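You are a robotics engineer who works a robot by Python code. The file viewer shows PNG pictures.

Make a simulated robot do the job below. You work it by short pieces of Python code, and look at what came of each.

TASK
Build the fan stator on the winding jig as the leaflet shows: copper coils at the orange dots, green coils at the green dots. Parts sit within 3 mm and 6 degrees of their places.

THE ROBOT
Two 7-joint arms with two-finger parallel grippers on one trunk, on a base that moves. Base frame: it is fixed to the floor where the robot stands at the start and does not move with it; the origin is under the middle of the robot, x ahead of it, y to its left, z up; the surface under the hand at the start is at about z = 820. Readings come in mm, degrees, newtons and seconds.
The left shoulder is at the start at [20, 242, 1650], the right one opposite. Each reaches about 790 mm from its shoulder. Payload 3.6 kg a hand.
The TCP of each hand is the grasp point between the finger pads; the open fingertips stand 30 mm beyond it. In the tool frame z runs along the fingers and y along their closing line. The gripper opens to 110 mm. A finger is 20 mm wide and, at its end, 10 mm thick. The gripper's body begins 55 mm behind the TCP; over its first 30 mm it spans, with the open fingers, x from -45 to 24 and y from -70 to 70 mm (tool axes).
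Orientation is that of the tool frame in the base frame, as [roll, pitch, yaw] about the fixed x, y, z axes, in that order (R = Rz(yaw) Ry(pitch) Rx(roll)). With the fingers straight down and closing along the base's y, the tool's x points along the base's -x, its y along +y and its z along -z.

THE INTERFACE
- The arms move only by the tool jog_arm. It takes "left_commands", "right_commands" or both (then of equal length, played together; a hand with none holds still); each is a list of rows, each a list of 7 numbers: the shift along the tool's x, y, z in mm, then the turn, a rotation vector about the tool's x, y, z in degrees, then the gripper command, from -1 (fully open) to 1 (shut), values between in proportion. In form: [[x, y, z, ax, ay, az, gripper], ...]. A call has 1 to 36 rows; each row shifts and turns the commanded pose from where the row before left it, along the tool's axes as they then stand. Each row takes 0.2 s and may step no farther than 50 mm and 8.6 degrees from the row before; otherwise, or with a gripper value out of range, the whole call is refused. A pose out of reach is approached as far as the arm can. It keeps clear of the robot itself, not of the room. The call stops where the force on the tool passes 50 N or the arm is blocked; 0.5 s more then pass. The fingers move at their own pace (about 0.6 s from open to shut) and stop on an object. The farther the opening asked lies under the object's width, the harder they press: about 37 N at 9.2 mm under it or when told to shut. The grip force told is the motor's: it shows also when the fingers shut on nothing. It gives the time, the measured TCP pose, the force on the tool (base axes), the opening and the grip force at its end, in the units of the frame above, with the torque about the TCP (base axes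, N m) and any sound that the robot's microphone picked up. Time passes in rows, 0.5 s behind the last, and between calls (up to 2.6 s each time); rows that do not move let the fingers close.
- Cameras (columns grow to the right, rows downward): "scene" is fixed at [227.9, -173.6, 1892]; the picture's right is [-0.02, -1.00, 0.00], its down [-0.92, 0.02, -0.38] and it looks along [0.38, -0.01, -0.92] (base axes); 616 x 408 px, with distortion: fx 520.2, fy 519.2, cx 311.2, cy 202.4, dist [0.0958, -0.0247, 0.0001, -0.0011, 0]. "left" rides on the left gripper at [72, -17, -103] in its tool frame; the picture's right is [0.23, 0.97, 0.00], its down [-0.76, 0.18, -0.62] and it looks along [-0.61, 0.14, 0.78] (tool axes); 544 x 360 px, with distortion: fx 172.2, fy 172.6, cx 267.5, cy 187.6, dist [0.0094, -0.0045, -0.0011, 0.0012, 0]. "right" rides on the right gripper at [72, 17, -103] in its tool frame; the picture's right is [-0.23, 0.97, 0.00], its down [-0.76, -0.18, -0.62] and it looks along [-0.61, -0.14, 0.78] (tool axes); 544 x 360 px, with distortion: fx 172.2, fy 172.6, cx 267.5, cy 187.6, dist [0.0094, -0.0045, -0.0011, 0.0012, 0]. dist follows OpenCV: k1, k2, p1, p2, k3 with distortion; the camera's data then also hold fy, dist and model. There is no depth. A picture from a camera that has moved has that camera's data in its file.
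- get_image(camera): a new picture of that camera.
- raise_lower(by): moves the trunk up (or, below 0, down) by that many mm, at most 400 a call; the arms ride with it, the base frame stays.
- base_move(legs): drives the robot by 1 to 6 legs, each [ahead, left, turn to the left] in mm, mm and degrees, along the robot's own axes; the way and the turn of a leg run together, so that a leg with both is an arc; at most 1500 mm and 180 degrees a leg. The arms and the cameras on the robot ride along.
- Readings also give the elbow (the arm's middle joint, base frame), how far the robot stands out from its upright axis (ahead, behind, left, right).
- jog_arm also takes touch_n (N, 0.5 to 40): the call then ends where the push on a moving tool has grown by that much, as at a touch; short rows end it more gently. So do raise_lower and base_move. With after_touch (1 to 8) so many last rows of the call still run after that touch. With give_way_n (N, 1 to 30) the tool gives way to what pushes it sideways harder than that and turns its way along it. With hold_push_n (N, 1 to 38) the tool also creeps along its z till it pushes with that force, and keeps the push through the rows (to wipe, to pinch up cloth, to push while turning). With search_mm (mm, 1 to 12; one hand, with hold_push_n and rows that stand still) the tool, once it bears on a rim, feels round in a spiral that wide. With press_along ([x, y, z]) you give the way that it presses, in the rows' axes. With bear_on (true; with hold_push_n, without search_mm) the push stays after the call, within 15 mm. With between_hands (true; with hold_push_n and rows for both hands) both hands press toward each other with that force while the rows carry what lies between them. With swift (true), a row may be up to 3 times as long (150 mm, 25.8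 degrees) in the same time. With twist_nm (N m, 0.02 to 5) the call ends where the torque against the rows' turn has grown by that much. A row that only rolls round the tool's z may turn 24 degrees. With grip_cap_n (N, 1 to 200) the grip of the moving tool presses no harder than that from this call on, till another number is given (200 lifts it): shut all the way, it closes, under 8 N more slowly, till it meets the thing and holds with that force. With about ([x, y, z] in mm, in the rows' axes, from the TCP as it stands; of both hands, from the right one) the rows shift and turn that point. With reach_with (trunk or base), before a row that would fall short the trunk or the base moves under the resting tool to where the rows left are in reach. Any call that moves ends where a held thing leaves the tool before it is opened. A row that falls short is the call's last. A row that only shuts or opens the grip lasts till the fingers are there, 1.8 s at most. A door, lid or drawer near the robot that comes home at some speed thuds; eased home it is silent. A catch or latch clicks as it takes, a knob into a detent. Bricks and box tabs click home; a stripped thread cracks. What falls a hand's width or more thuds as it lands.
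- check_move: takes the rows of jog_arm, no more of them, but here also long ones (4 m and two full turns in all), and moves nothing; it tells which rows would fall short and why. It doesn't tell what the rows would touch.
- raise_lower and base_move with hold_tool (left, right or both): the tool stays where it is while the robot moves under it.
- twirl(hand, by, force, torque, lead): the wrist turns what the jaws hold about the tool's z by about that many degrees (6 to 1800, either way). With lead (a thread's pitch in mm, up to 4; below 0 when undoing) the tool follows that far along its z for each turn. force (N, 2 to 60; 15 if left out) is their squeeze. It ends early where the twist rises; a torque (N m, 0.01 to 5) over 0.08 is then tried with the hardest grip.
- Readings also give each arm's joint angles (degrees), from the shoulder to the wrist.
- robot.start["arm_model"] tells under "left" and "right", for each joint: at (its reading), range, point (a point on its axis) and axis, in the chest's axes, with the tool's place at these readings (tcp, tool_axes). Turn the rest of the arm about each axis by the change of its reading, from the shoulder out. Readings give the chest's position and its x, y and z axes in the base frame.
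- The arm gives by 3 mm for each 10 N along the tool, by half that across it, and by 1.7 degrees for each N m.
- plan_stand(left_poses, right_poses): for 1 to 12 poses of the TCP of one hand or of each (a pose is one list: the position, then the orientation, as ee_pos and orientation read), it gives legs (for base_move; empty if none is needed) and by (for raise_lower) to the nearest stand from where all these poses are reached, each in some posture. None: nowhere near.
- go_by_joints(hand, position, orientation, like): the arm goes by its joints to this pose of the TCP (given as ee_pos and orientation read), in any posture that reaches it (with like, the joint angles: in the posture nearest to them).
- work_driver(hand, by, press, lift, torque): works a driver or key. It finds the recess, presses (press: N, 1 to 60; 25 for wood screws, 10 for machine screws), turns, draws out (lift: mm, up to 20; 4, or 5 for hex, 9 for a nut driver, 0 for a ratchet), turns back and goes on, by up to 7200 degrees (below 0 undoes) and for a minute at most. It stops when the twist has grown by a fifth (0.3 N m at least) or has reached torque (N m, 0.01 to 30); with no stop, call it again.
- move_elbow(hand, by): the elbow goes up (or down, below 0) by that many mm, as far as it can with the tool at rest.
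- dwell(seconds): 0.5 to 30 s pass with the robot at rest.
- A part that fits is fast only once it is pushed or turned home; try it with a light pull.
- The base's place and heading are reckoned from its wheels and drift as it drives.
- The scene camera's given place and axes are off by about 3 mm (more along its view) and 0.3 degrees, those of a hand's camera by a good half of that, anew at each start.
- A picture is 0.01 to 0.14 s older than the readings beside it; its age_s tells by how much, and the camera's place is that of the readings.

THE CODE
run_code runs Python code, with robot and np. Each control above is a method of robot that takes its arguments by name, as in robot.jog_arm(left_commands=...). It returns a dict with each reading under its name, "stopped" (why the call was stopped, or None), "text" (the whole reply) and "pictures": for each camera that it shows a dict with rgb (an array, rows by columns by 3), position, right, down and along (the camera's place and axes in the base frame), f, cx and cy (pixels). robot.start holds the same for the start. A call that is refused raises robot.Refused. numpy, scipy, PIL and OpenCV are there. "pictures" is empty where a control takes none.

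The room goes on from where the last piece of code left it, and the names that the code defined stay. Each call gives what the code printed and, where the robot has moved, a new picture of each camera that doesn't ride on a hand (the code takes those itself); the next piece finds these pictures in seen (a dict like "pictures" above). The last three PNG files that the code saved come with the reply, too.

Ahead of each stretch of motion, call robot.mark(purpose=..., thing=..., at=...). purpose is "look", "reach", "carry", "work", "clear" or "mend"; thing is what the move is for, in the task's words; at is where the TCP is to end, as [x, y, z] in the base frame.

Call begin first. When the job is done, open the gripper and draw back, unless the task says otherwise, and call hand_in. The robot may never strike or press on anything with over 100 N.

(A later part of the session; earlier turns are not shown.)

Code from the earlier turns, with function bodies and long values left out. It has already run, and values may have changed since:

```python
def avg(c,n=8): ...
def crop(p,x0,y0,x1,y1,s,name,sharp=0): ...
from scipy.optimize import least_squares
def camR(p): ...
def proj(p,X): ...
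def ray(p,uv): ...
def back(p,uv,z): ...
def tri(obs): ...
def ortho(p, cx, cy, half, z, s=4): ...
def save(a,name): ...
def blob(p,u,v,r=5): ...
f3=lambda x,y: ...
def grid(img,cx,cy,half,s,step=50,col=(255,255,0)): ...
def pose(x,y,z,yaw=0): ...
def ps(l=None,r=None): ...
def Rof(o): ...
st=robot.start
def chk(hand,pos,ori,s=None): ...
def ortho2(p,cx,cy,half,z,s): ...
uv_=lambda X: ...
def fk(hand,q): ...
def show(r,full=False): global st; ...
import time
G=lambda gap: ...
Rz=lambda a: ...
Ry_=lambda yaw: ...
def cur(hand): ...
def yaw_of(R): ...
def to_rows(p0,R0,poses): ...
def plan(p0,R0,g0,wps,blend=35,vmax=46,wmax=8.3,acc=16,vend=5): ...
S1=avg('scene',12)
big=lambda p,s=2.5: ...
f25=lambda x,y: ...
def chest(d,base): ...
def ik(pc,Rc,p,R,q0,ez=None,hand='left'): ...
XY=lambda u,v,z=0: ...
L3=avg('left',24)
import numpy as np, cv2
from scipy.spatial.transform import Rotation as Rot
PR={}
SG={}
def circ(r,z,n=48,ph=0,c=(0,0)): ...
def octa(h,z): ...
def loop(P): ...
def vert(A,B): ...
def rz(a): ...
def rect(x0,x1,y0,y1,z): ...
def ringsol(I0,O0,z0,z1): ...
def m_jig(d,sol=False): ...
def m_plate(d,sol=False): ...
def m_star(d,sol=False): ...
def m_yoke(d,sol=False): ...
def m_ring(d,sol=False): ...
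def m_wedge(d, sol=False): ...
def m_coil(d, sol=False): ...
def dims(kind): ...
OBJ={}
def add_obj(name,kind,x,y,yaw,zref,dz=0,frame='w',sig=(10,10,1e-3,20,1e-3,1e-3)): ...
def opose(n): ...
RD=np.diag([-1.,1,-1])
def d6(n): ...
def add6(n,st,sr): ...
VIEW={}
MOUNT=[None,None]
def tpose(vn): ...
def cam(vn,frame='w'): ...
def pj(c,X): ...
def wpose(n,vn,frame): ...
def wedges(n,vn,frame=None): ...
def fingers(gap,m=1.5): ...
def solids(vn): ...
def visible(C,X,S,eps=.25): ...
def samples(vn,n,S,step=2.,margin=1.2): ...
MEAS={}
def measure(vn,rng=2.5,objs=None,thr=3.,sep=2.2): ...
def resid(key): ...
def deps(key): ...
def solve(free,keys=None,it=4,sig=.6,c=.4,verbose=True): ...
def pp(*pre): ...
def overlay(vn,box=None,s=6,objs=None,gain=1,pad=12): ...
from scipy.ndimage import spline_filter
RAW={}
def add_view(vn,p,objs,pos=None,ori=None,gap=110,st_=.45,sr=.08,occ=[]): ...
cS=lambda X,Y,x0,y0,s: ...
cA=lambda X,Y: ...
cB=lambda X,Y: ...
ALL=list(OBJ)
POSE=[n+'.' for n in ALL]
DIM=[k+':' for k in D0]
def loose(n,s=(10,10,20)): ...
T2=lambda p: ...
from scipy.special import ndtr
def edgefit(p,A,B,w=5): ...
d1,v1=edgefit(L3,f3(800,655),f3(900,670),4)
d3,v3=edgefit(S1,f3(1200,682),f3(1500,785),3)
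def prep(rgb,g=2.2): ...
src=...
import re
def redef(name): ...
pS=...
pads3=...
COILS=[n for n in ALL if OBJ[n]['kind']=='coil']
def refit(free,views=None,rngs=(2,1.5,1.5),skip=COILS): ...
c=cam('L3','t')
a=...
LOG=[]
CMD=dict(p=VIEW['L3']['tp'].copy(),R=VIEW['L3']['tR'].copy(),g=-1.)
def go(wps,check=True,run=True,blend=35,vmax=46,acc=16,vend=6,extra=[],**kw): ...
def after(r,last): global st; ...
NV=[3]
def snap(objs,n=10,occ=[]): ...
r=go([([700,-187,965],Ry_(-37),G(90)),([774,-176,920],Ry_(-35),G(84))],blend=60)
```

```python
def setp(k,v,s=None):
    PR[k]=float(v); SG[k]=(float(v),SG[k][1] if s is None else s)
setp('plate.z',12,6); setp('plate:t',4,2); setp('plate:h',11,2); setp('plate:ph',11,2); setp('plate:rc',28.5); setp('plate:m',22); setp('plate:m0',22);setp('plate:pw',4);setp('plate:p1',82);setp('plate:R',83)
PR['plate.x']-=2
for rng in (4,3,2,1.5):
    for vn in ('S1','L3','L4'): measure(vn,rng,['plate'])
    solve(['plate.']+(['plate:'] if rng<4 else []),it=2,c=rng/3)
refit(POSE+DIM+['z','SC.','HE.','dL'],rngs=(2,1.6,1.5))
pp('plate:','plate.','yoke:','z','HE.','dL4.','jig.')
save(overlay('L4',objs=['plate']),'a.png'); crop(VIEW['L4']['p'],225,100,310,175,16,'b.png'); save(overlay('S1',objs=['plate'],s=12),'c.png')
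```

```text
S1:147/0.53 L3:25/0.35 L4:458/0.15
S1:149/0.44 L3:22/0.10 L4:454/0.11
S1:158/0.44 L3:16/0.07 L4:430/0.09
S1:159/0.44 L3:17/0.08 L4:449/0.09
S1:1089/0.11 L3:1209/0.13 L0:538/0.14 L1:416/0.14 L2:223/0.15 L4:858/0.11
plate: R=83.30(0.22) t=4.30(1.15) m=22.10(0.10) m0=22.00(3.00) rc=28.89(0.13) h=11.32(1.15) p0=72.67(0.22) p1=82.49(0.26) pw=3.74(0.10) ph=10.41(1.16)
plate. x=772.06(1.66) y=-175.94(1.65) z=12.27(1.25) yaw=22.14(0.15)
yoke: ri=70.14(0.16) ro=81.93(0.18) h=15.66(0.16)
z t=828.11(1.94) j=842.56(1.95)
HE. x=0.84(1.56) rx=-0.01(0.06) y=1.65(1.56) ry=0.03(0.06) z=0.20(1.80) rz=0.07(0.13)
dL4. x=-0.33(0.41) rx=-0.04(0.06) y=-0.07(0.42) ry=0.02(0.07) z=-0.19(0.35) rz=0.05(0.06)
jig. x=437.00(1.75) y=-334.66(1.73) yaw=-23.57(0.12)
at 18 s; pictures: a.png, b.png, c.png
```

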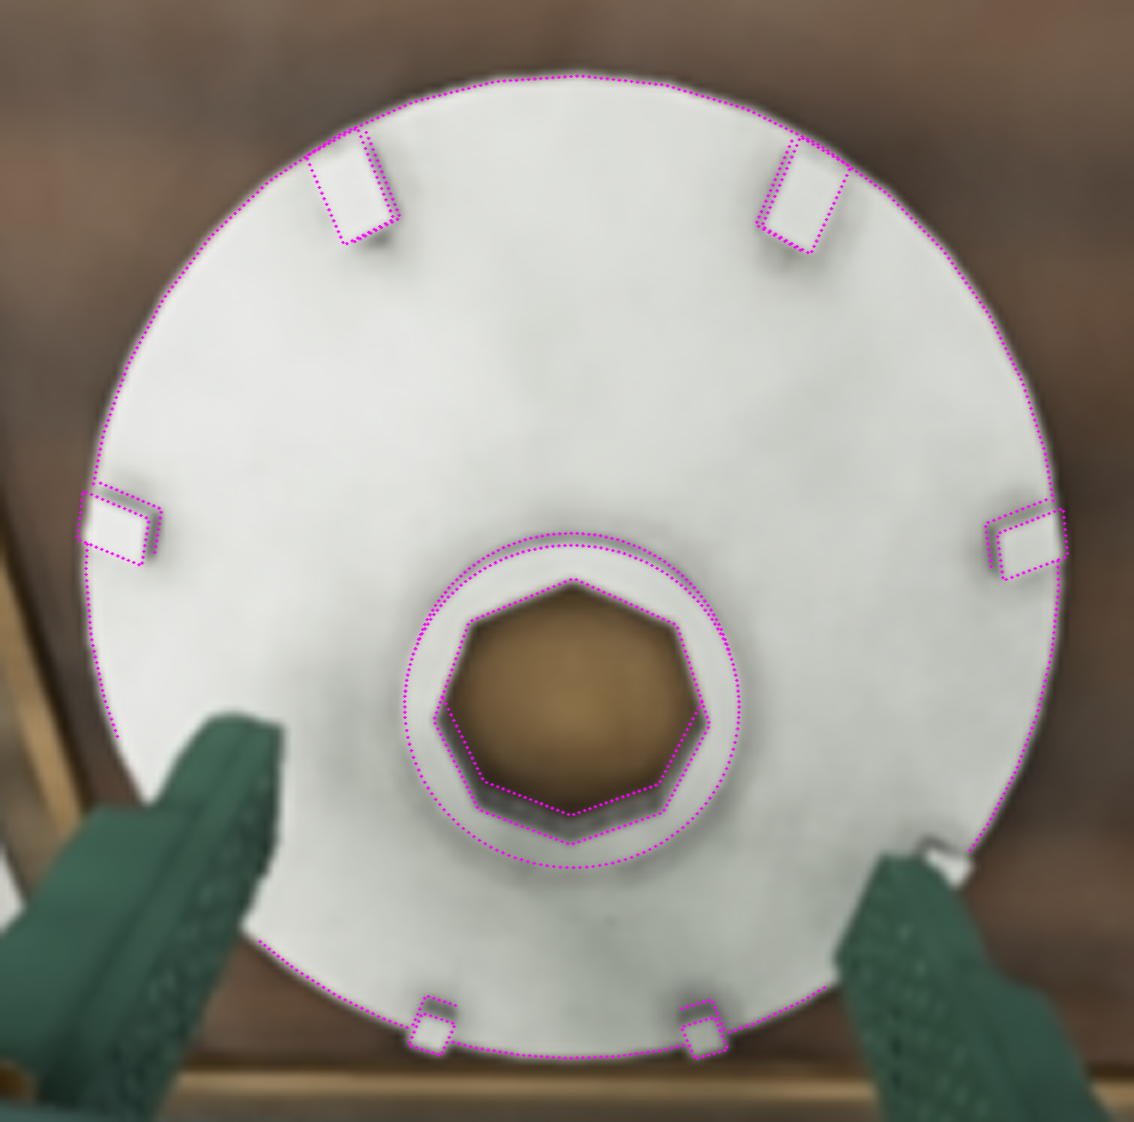

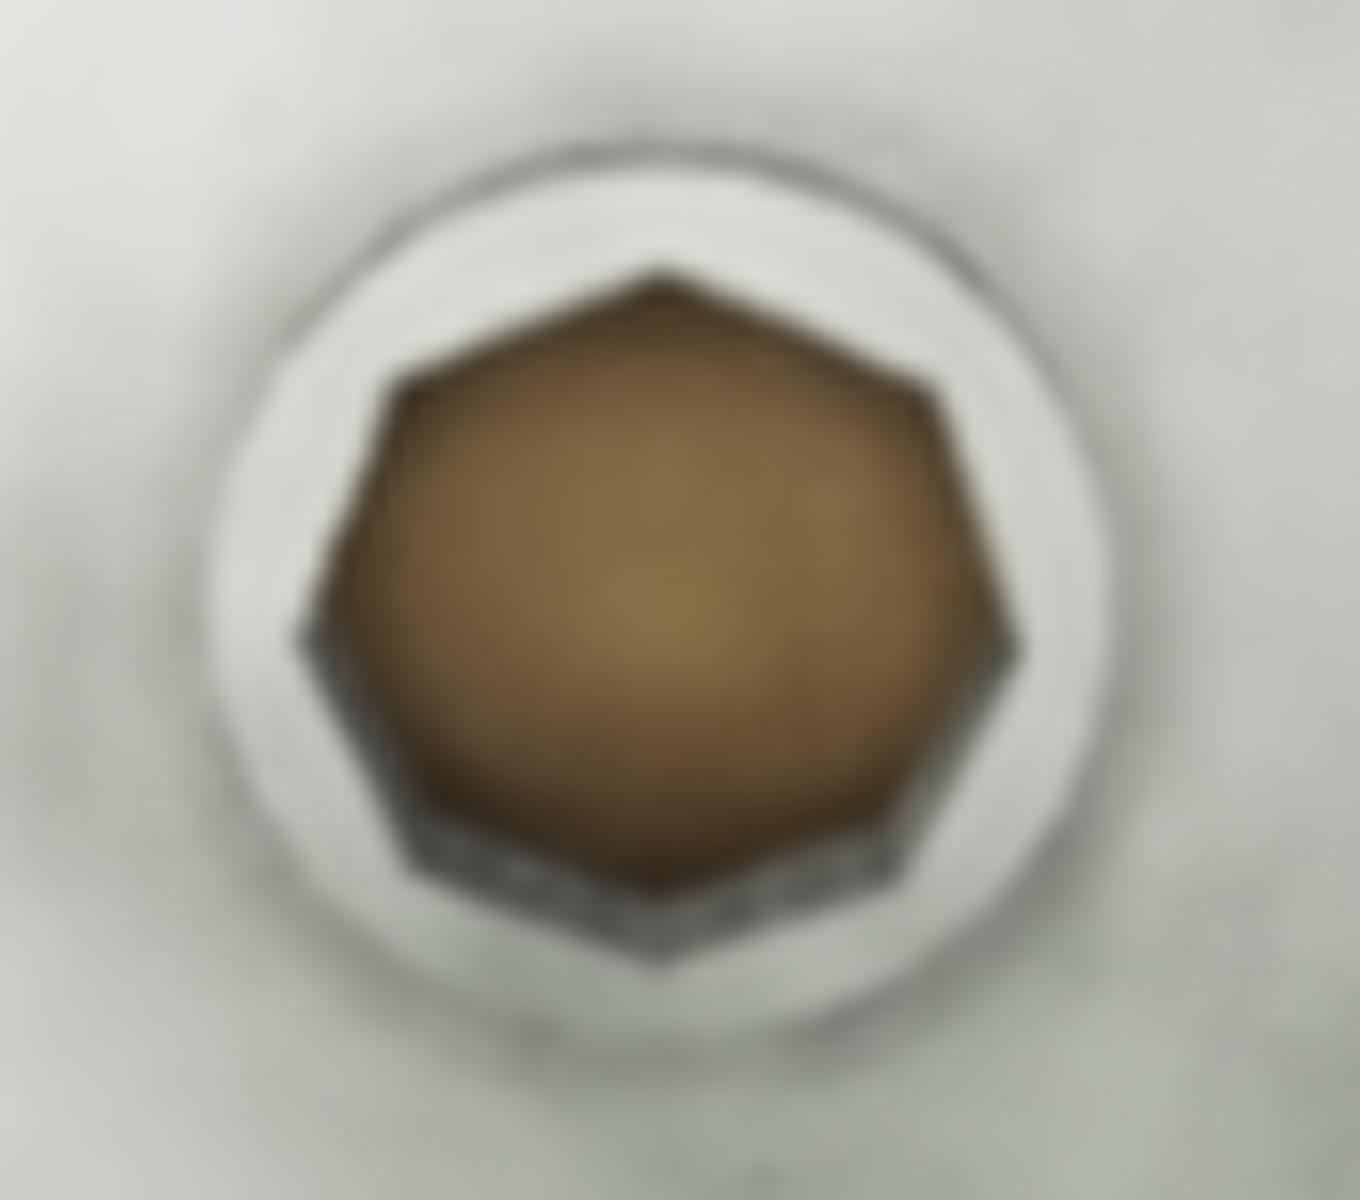

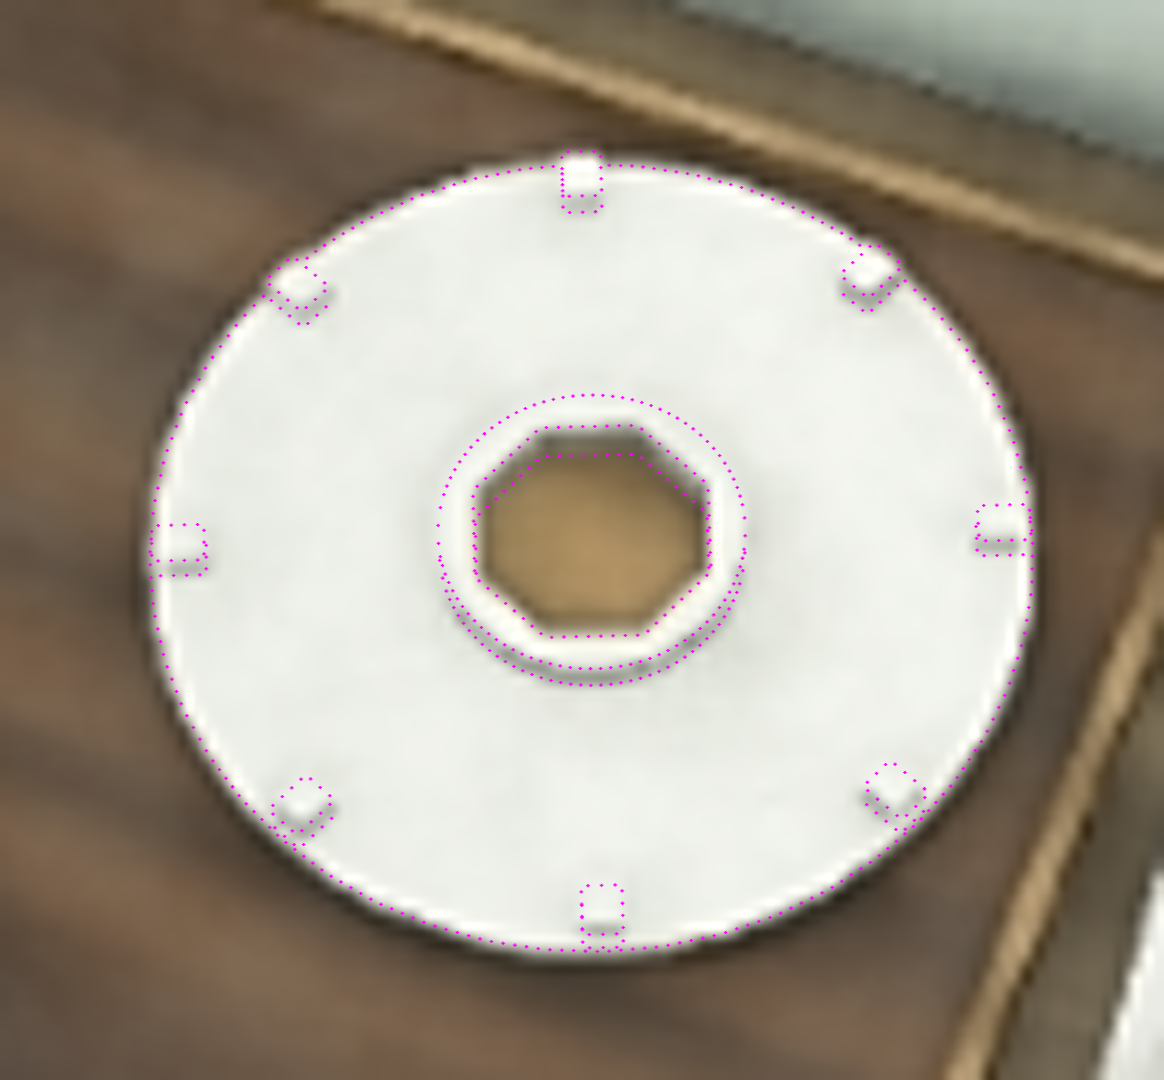

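```python
def sync(vn):
    p,R=tpose(vn); CMD.update(p=p.copy(),R=R.copy())
def touch(d,step,n_,back_=None,force=3,g=None):
    # d: world direction; rows of `step` mm
    g=CMD['g'] if g is None else g; d=np.array(d,float); dl=CMD['R'].T@d*step
    rows=[[*map(float,dl),0,0,0,g]]*n_; kw={}
    if back_: rows=rows+back_; kw['after_touch']=len(back_)
    r=robot.jog_arm(left_commands=rows,touch_n=force,**kw); after(r,(CMD['p']+d*step*n_,CMD['R'],rows[-1][-1])); return r
def grip(gap,n=2,**kw):
    r=robot.jog_arm(left_commands=[[0,0,0,0,0,0,G(gap)]]*n,**kw); after(r,(CMD['p'],CMD['R'],G(gap))); return r
sync('L4'); t,_=opose('plate')
r=go([([t[0],t[1],880],Ry_(-35),G(69))])
r=touch([0,0,-1],1.2,8,force=2.5)
vn=snap(ALL); save(overlay(vn,objs=['plate']),'a.png')
```

```text
t 19.1 pos [ 773.2 -175.4  880.2] yaw -35.00 tilt [-0.08  0.06] err [1.14 0.54 0.2 ] F [-0.9, 0.1, 0.8] T [0.01, 0.0, -0.01] gap 69.0 0.1 
   q [85.9, 39.8, -103.5, 57.5, 117.4, -81.4, 51.4] elb [625.9, 51.4, 1175.4] chest [135.6, -51.9, 1230.2]  left joints allow a turn about the tool's z of: [220.0, -130.0]
t 21.1 pos [ 771.2 -177.1  874.5] yaw -35.00 tilt [-0. -0.] err [-0.86 -1.16  4.1 ] F [0.3, 0.5, 1.5] T [-0.06, -0.02, 0.07] gap 69.0 0.1 
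   q [85.1, 39.3, -103.3, 56.8, 117.0, -80.7, 51.0] elb [622.0, 50.0, 1172.9] chest [136.5, -51.2, 1230.2] stopped in row 8 (left hand): the force on the tool changed by as much as was asked; the commanded pose now lies on the row's line, as far along as the tool got left joints allow a turn about the tool's z of: [220.0, -130.0] stopped in row 8 (left hand): the force on the tool changed by as much as was asked; the commanded pose now lies on the row's line, as far along as the tool got
L5 tp-cmd [ 0.55 -0.14 -0.09] raw [  70.68  -18.48 -103.2 ] [-32.43 -25.64  73.73]
at 21 s; pictures: scene, a.png
```

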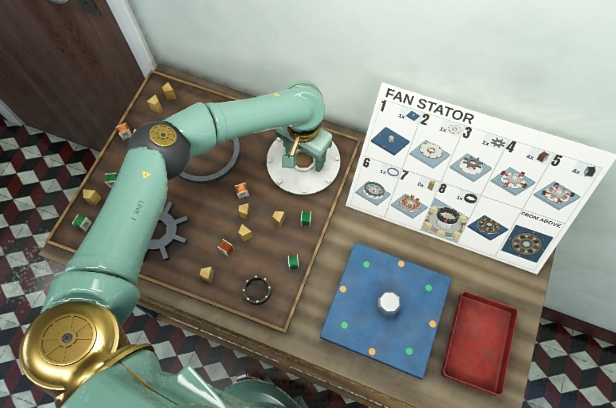

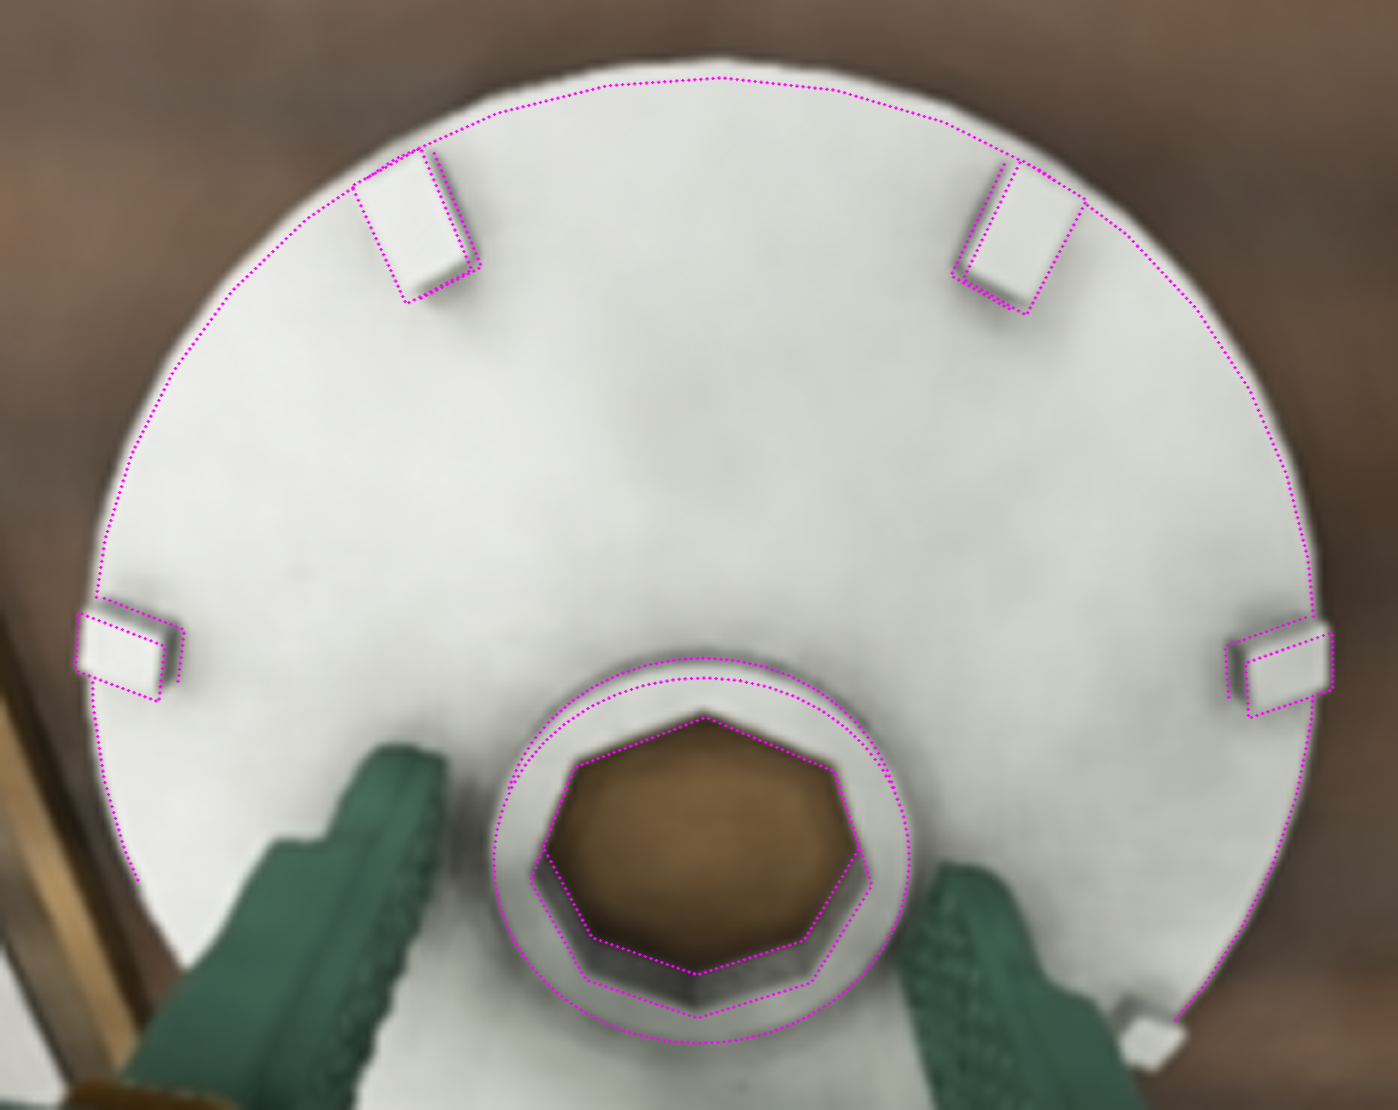

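```python
refit(['plate','HE.','dL4','dL5'],views=['L5'],rngs=(3,2,1.5)); pp('plate:','plate.','dL5.')
sync('L5'); print(CMD['p'])
r=robot.jog_arm(left_commands=[[0,0,-.8,0,0,0,G(64)],[0,0,0,0,0,0,G(46)],[0,0,0,0,0,0,G(46)]]); after(r,(CMD['p']+[0,0,.8],CMD['R'],G(46)))
def hold(name,vn,hn=None,sig=(3,3,3,5,3,3)):
    # copy of a part in the tool frame
    hn=hn or name+'H'; t,R=wpose(name,vn,'t'); add_obj(hn,OBJ[name]['kind'],t[0],t[1],np.degrees(np.arctan2(R[1,0],R[0,0])),None,dz=t[2],frame='t',sig=sig); return hn
def fitobj(n,vns,rngs=(3,2,1.5,1.5),more=[]):
    for rng in rngs:
        for vn in vns: measure(vn,rng,[n])
        solve([n+'.']+more,[(vn,n) for vn in vns],it=2,c=max(.4,rng/4),verbose=False)
    print(n,[(vn,len(resid((vn,n))),round(float(np.median(abs(resid((vn,n))))),2)) for vn in vns if (vn,n) in MEAS],end=' '); pp(n+'.')
vn=snap(['yoke']); hold('plate',vn); VIEW[vn]['objs'].append('plateH'); fitobj('plateH',[vn]); save(overlay(vn,objs=['plateH']),'a.png')
```

```text
S1:162/0.14 L3:1209/0.13 L0:538/0.15 L1:416/0.13 L2:223/0.15 L4:858/0.11 L5:860/0.11
plate: R=83.31(0.15) t=3.57(0.71) m=22.11(0.06) m0=22.64(0.37) rc=29.07(0.07) h=10.42(0.71) p0=72.62(0.15) p1=81.43(0.20) pw=3.78(0.06) ph=9.90(0.72)
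plate. x=772.02(0.22) y=-175.97(0.11) z=13.01(0.77) yaw=22.14(0.06)
dL5. x=0.97(0.17) rx=-0.02(0.05) y=-0.38(0.12) ry=-0.00(0.05) z=0.05(0.18) rz=-0.09(0.04)
[ 772.72 -177.62  874.45]
t 23.1 pos [ 770.6 -177.   875.5] yaw -35.00 tilt [-0. -0.] err [-2.12  0.62  0.25] F [0.1, -0.2, 0.6] T [0.02, -0.03, 0.0] gap 56.3 36.0 
   q [85.3, 39.7, -103.4, 57.6, 116.8, -80.8, 51.5] elb [626.3, 50.0, 1172.5] chest [136.7, -51.1, 1230.2]  left joints allow a turn about the tool's z of: [220.0, -130.0]
L6 tp-cmd [-1.49  0.45  0.41] raw [  70.54  -18.51 -103.7 ] [-32.5  -25.6   73.74]
plateH [('L6', 481, 0.08)] plateH. x=-0.99(0.02) y=-0.26(0.04) z=-33.70(0.08) yaw=57.14(0.05) rx=-0.17(0.12) ry=-0.01(0.11)
at 23 s; pictures: scene, a.png
```

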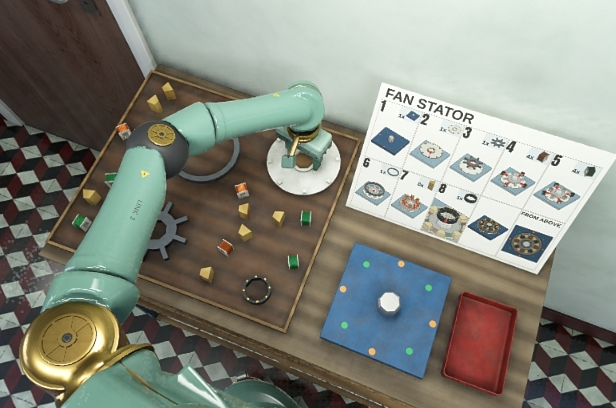

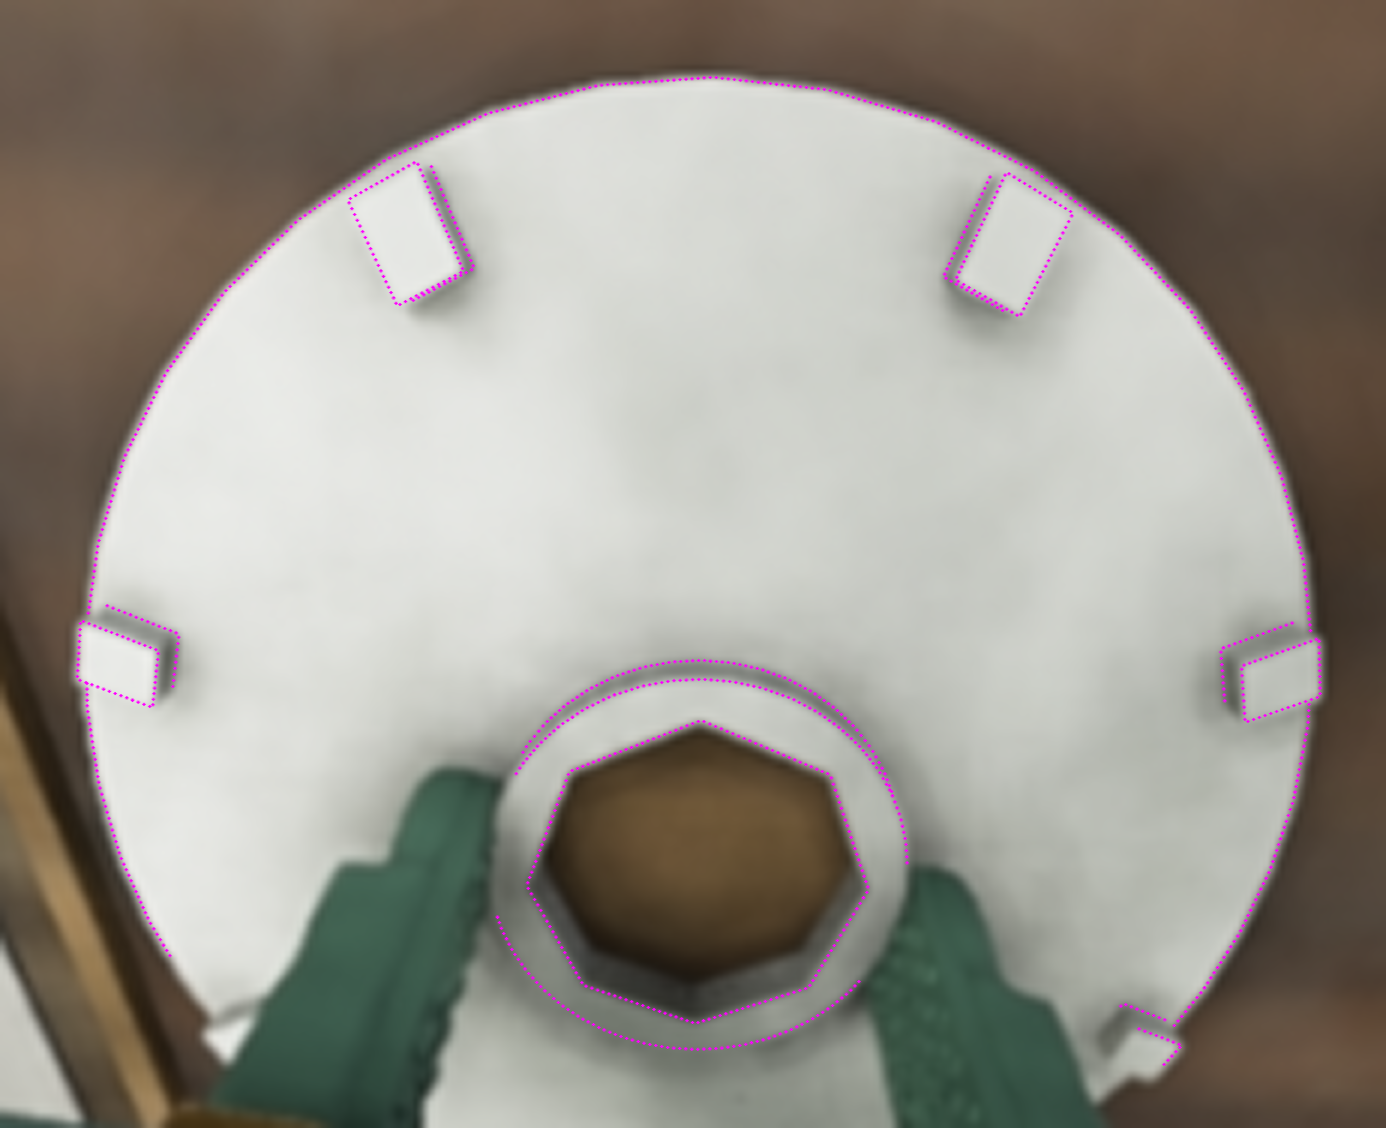

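```python
setp('plateH.y',0,.15)
def tool_for(hn,pos,yaw):
    # tool pose that puts the held part at pos, yaw (part upright)
    t,R=opose(hn); A=rz(yaw-PR[hn+'.yaw']); return np.array(pos)-A@t, A@RD
def near(a,ref,per): return a+per*np.round((ref-a)/per)
CMD['p']=VIEW['L6']['tp'].copy()
J,_=opose('jig'); p,R=tool_for('plateH',J+[0,0,PR['jig:h2']+10],PR['jig.yaw']); print(p,yaw_of(R))
robot.mark(purpose='carry',thing='white plate onto the mandrel',at=[float(p[0]),float(p[1]),876.])
r=go([(CMD['p']+[0,0,50],None,None),(XY(640,120,940),Ry_(-52),None),(XY(545,-110,938),R,None),(p,R,None)],blend=[30,70,30])
if r:
    vn=snap(['jig','plateH']); fitobj('plateH',[vn]); save(overlay(vn,box=(60,0,480,260),s=4),'a.png')
```

```text
[ 437.16 -335.64  928.05] -80.71034695172102
t 26.2 pos [ 436.  -334.9  927.4] yaw -80.90 tilt [ 0.13 -0.18] err [-1.16  0.74 -0.65] F [0.2, -0.3, -1.2] T [-0.01, 0.0, -0.02] gap 56.3 37.0 
   q [91.9, 12.1, -104.1, 89.8, 111.5, -89.3, 69.7] elb [568.2, -90.3, 1195.2] chest [136.1, -51.1, 1229.4]  left joints allow a turn about the tool's z of: [250.0, -130.0]
L7 tp-cmd [-0.87  0.24 -1.15] raw [  70.68  -18.42 -102.38] [-32.4  -25.67  73.71]
plateH [('L7', 471, 0.08)] plateH. x=-0.99(0.02) y=-0.24(0.04) z=-33.72(0.09) yaw=57.14(0.05) rx=-0.10(0.12) ry=0.04(0.11)
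at 26 s; pictures: scene, a.png
```

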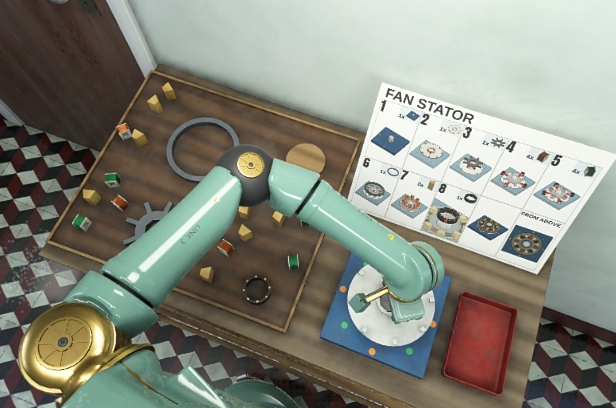

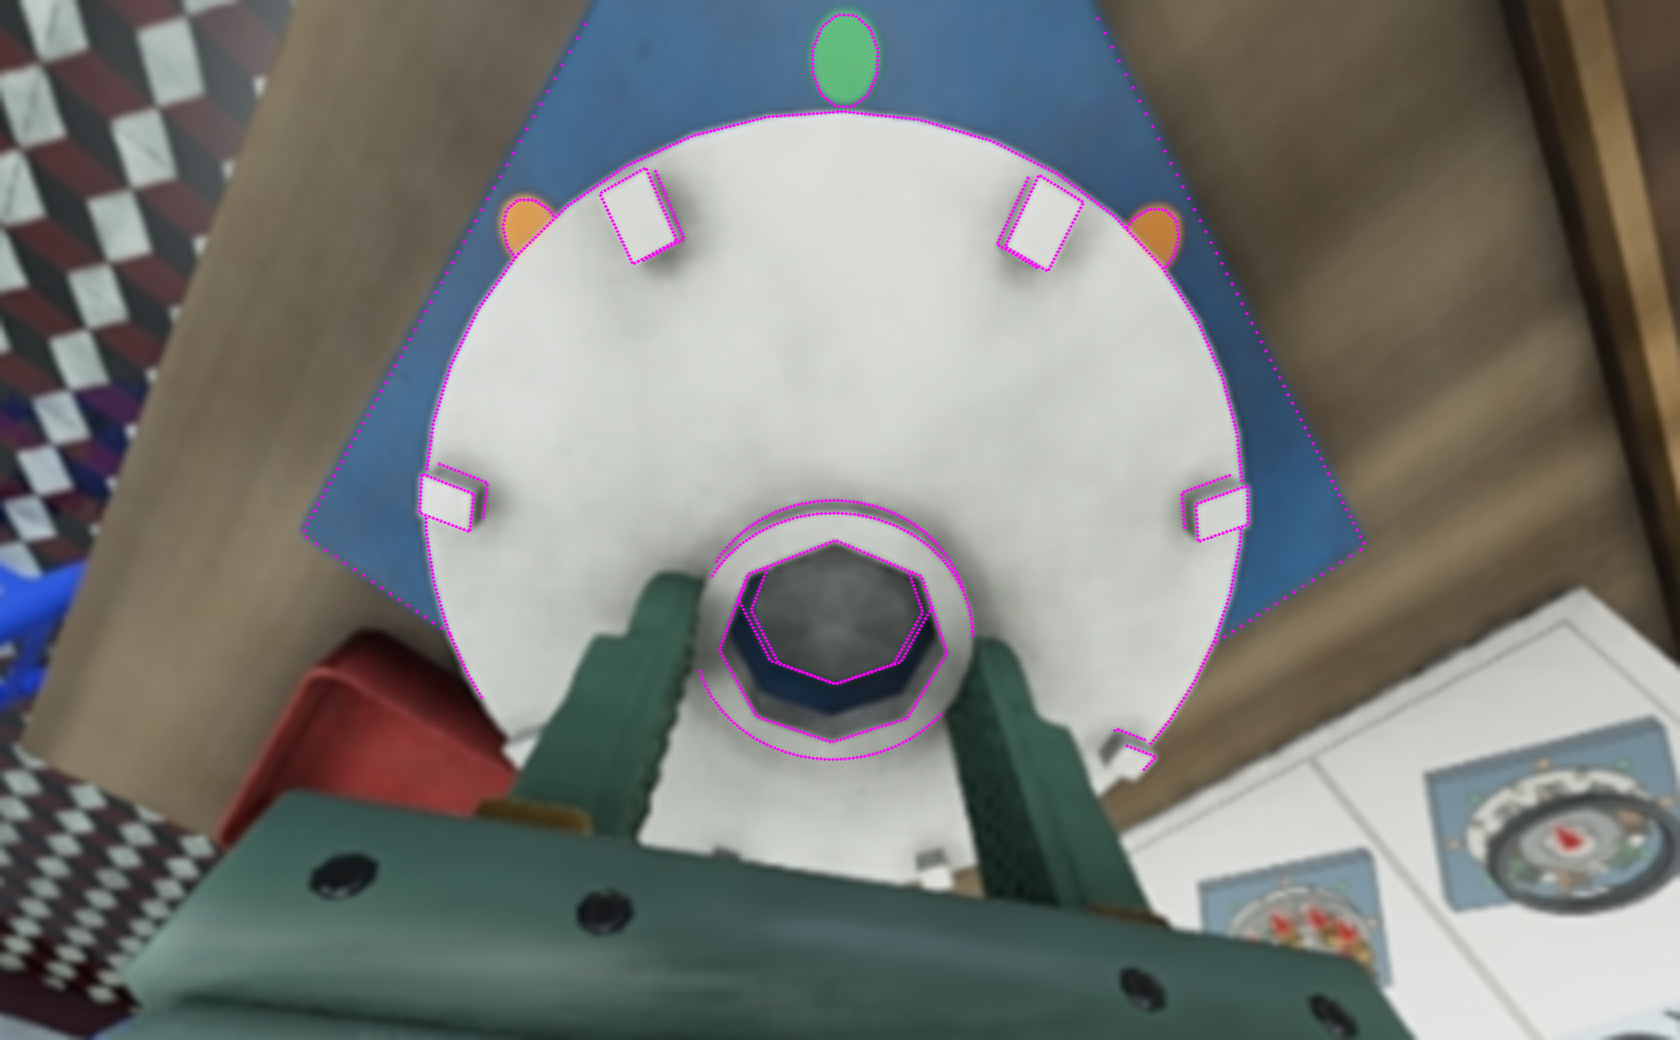

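```python
def remeas(views,rng=1.5,skip=None):
    skip=COILS if skip is None else skip
    for vn in views:
        measure(vn,rng,[n for n in VIEW[vn]['objs'] if n not in skip and OBJ[n]['kind']!='coil'])
def glob(views,rngs=(2,1.5),it=2):
    for rng in rngs:
        remeas(views,rng); solve([n+'.' for n in OBJ if OBJ[n]['kind']!='coil']+[d for d in DIM if d!='coil:']+['z','SC.','HE.','dL'],it=it,verbose=rng==rngs[-1])
t0=time.time(); glob(['L5','L6','L7']); print(time.time()-t0)
pp('jig:','plate:','z','HE.','jig.','plateH.','dL5.','dL6.','dL7.')
sync('L7'); J,_=opose('jig'); p,R=tool_for('plateH',J,PR['jig.yaw']); print(p,yaw_of(R),'now',CMD['p'],yaw_of(CMD['R']))
```

```text
S1:1089/0.12 L3:1209/0.13 L0:538/0.15 L1:416/0.14 L2:223/0.16 L4:858/0.11 L5:889/0.10 L6:871/0.10 L7:745/0.10
5.243134021759033
jig: a=104.59(0.20) t=20.00(3.00) m=21.56(0.13) h1=36.50(0.31) h2=41.82(0.31) m2=18.34(0.16) R=94.56(0.20) rd=6.51(0.05)
plate: R=83.24(0.20) t=3.31(0.46) m=22.09(0.06) m0=22.41(0.24) rc=29.07(0.08) h=10.10(0.46) p0=72.53(0.18) p1=81.16(0.20) pw=3.81(0.04) ph=9.79(0.47)
z t=828.06(1.62) j=842.58(1.63)
HE. x=0.44(0.77) rx=0.01(0.04) y=1.99(0.20) ry=0.06(0.05) z=0.49(1.55) rz=0.06(0.09)
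jig. x=437.28(0.53) y=-334.47(0.81) yaw=-23.53(0.08)
plateH. x=-0.77(0.84) y=0.00(0.15) z=-33.66(1.60) yaw=57.15(0.10) rx=-0.15(0.11) ry=0.01(0.09)
dL5. x=0.56(0.27) rx=-0.00(0.05) y=-0.27(0.27) ry=-0.02(0.06) z=0.05(0.26) rz=-0.04(0.05)
dL6. x=-0.08(0.34) rx=-0.03(0.07) y=0.17(0.30) ry=0.03(0.06) z=-0.04(0.33) rz=0.01(0.07)
dL7. x=0.03(0.40) rx=0.02(0.07) y=-0.04(0.36) ry=0.01(0.07) z=-0.05(0.30) rz=-0.03(0.06)
[ 437.4  -335.24  876.24] -80.68009944192528 now [ 436.32 -335.45  926.85] -80.87270875872663
at 26 s; pictures: none, as the robot has not moved
```

```python
def feel(wps,force=5,vmax=5,slow=(4,1.3),g=None,tail=None,**kw):
    # polyline at touch speed, the last slow[0] mm in short rows
    g=CMD['g'] if g is None else g; pts=[CMD['p']]+[np.array(w[0],float) for w in wps]; Rs=[CMD['R']]+[w[1] for w in wps]; pl=[]
    for i in range(len(wps)):
        L=np.linalg.norm(pts[i+1]-pts[i]); last=i==len(wps)-1; L1=max(L-slow[0],0) if last else L
        s=list(np.linspace(0,L1,int(np.ceil(L1/vmax))+1)[1:])
        if last and L>L1: s+=list(np.linspace(L1,L,int(np.ceil((L-L1)/slow[1]))+1)[1:])
        rv=Rot.from_matrix(Rs[i+1]@Rs[i].T).as_rotvec()
        for x in s: pl.append((pts[i]+(pts[i+1]-pts[i])*x/L,Rot.from_rotvec(rv*x/L).as_matrix()@Rs[i],g))
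    rows=to_rows(CMD['p'],CMD['R'],pl)
    if tail: rows+=tail; kw['after_touch']=len(tail)
    r=robot.jog_arm(left_commands=rows,touch_n=force,**kw); after(r,(pl[-1][0],pl[-1][1],rows[-1][-1])); return r
def after(r,last):
    global st
    st=r; p,R=cur('left'); odd=[l[:110] for l in r['text'].split('\n') if not re.match(r'(time|left_|right_|trunk travel|robot x|stands out|chest |left joints allow)',l)]
    if r['stopped'] or 'out of reach' in r['text']: CMD.update(p=p,R=R,g=last[2])
    else: CMD.update(p=last[0].copy(),R=last[1],g=last[2])
    LOG.append((r['time'],last[0],p))
    print('t',r['time'],'pos',p,'yaw %.2f'%yaw_of(R),'tilt',R[:2,2]*57.3,'err',p-last[0],'F',r['left_wrist_force'],'T',r['left_wrist_torque'],'gap',r['left_finger_gap'],r['left_grasp_force'],'\n   q',r['left_joint angles'],'elb',r['left_elbow'],'chest',r['chest position'],*odd)
r=feel([([p[0],p[1],921],R),(p-[0,0,3.5],R)],force=5,slow=(6,1.5))
vn=snap(['jig','plateH']); fitobj('plateH',[vn]); remeas([vn],2); solve(['d'+vn]); print(wpose('plateH',vn,'w')[0]-opose('jig')[0],tpose(vn)[0]); save(overlay(vn,box=(60,0,480,260),s=4),'a.png')
```

```text
t 29.7 pos [ 437.9 -334.1  877.6] yaw -80.80 tilt [ 0.02 -0.1 ] err [0.5  1.14 4.86] F [-1.5, 0.6, 1.8] T [-0.05, -0.06, 0.03] gap 56.3 36.6 
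   q [85.8, 10.9, -105.5, 85.2, 105.4, -85.4, 66.6] elb [558.8, -86.9, 1163.0] chest [135.8, -50.9, 1229.5] stopped in row 15 (left hand): the force on the tool changed by as much as was asked; the commanded pose now l
L8 tp-cmd [ 0.01 -1.46  0.09] raw [  68.91  -19.4  -103.52] [-32.52 -25.64  73.71]
plateH [('L8', 396, 0.1)] plateH. x=-0.80(0.02) y=0.01(0.04) z=-33.66(0.11) yaw=57.13(0.05) rx=-0.14(0.14) ry=-0.00(0.12)
L8:387/0.22
[ 0.34 -0.05  0.19] [ 437.73 -335.29  876.43]
at 30 s; pictures: scene, a.png
```

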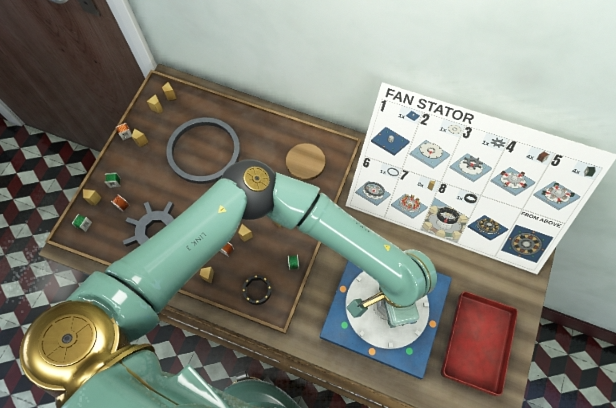

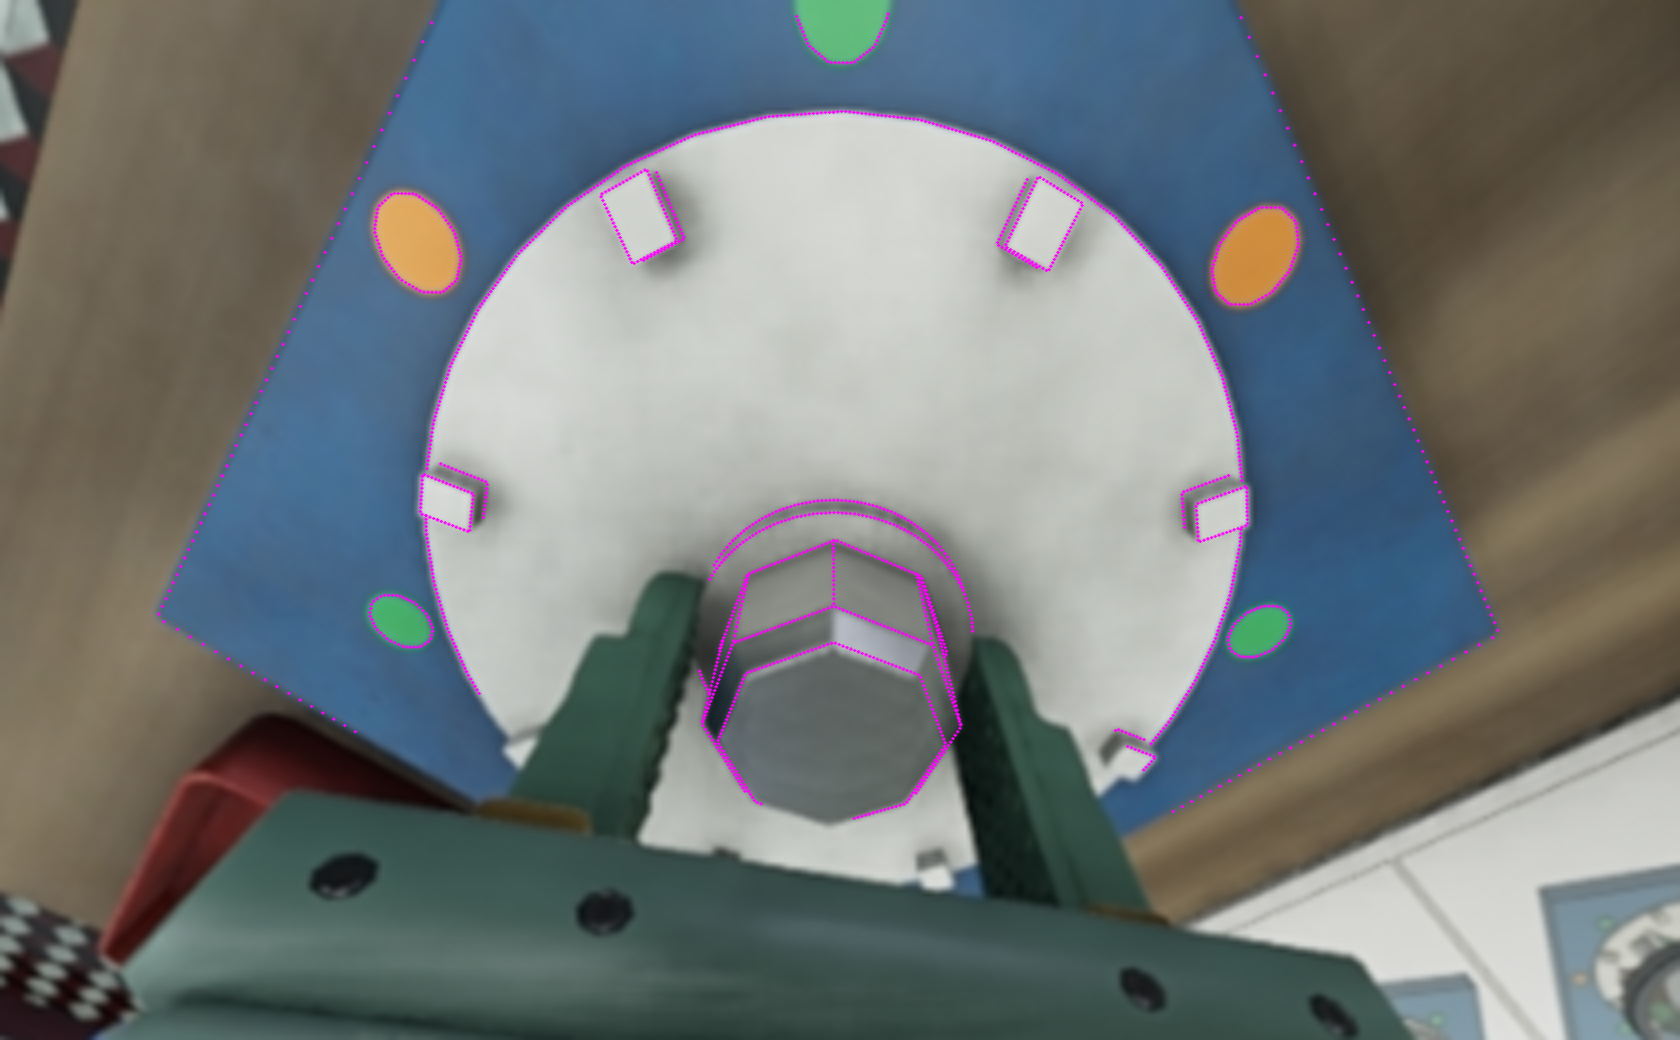

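```python
glob(['L8'],rngs=(1.5,))
for vn in ['L3','L4','L5','L6','L7','L8']:
    v=VIEW[vn]; pc=v['p']['position']-v['tR']@MOUNT[0]; pe=2*v['tp']-pc; f=tpose(vn)[0]; print(vn,'fit-cam',f-pc,'fit-ee',f-pe)
def place(name,hn,vn,new,zref='zj',sig=(1.5,1.5,2,3,1e-3,1e-3)):
    t,R=wpose(hn,vn,'w'); add_obj(new,OBJ[hn]['kind'],t[0],t[1],np.degrees(np.arctan2(R[1,0],R[0,0])),zref,dz=t[2]-PR[zref],sig=sig)
place('plate','plateH','L8','plateJ'); setp('plateJ.z',0,.1)
TRAY=[n for n in ALL if n not in('plate','jig')]; ASM=['jig','plateJ']
sync('L8'); t,_=opose('star'); yaw=near(PR['star.yaw']+22.5-90,-45,45); print(t,yaw)
p0=CMD['p'].copy()
W=[(p0+[0,0,55],None,G(76)),(XY(560,110,945),Ry_(-60),G(92)),([t[0],t[1],915],Ry_(yaw),G(102))]
go(W,run=False,blend=[25,80])
```

```text
S1:1089/0.12 L3:1209/0.13 L0:538/0.15 L1:416/0.14 L2:223/0.15 L4:858/0.11 L5:889/0.10 L6:871/0.10 L7:745/0.10 L8:804/0.13
L3 fit-cam [0.61 0.49 0.2 ] fit-ee [ 0.26 -0.45 -0.15]
L4 fit-cam [-0.81 -0.55  0.28] fit-ee [-0.77  0.58 -0.54]
L5 fit-cam [-0.02 -0.15  0.24] fit-ee [ 1.08 -0.44  0.05]
L6 fit-cam [-0.71  0.36 -0.14] fit-ee [0.54 0.02 0.19]
L7 fit-cam [-0.22  0.36  0.84] fit-ee [ 0.37 -0.64 -0.17]
L8 fit-cam [-0.08  1.66 -0.95] fit-ee [-0.07 -1.26 -0.77]
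[616.91 141.07 828.36] -45.47158321674202
15 rows: every row is in reach
at 30 s; pictures: scene
```

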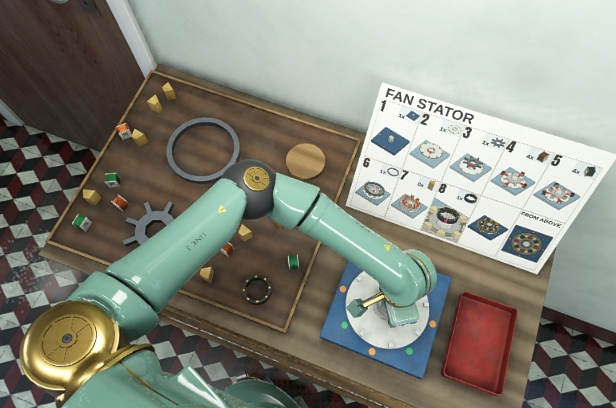

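```python
def go(wps,check=True,run=True,blend=35,vmax=46,acc=16,vend=6,extra=[],pre=None,**kw):
    rows=[]; g0=CMD['g']
    if pre is not None: g0=pre; rows=[[0,0,0,0,0,0,pre]]
    pl=plan(CMD['p'],CMD['R'],g0,wps,blend=blend,vmax=vmax,acc=acc,vend=vend)
    rows=rows+to_rows(CMD['p'],CMD['R'],pl)+extra
    assert len(rows)<=36,len(rows)
    if check:
        c=robot.check_move(left_commands=rows)['text']
        if 'every row is in reach' not in c or not run:
            print(len(rows),'rows:',c); return None
    r=robot.jog_arm(left_commands=rows,**kw); after(r,(pl[-1][0],pl[-1][1],rows[-1][-1])); return r
robot.mark(purpose='reach',thing='star core (step 3), after letting go of the plate',at=[617.,141.,861.])
r=go(W,blend=[25,80],pre=G(68))
if r:
    vn=snap(TRAY); save(big(VIEW[vn]['p'],3),'a.png'); remeas([vn],3); solve(['d'+vn]); glob([vn]); save(overlay(vn,box=(100,0,460,220),s=5),'b.png'); pp('star:','star.','z','HE.','d'+vn+'.','wedge:')
```

```text
t 33.3 pos [614.7 142.5 918. ] yaw -45.20 tilt [0.   0.14] err [-2.21  1.43  3.  ] F [-0.4, 0.1, 0.4] T [-0.03, -0.01, 0.0] gap 101.1 0.0 
   q [92.4, 109.8, -111.8, 127.9, 98.1, -81.9, 44.2] elb [479.7, 372.9, 1218.1] chest [137.0, -52.2, 1225.5]
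L9 tp-cmd [-1.62  1.93  3.42] raw [  71.68  -17.32 -104.21] [-32.45 -25.69  73.72]
L9:777/0.16
S1:1089/0.12 L3:1209/0.14 L0:538/0.16 L1:416/0.15 L2:223/0.17 L4:858/0.11 L5:889/0.10 L6:871/0.10 L7:745/0.10 L8:804/0.13 L9:767/0.10
star: w=4.60(0.04) r=42.96(0.10) h=15.99(0.23) R=68.68(0.16) m=22.06(0.08)
star. x=617.27(0.52) y=141.45(0.47) yaw=21.96(0.07)
z t=828.20(1.58) j=842.85(1.59)
HE. x=0.50(0.60) rx=0.02(0.04) y=1.99(0.18) ry=0.03(0.05) z=0.56(1.55) rz=0.06(0.06)
dL9. x=-0.04(0.35) rx=-0.02(0.06) y=-0.37(0.36) ry=-0.00(0.07) z=-0.27(0.27) rz=-0.01(0.05)
wedge: l=18.89(0.13) a=6.18(0.10) b=12.80(0.09) h=41.30(0.16)
at 33 s; pictures: scene, a.png, b.png
```

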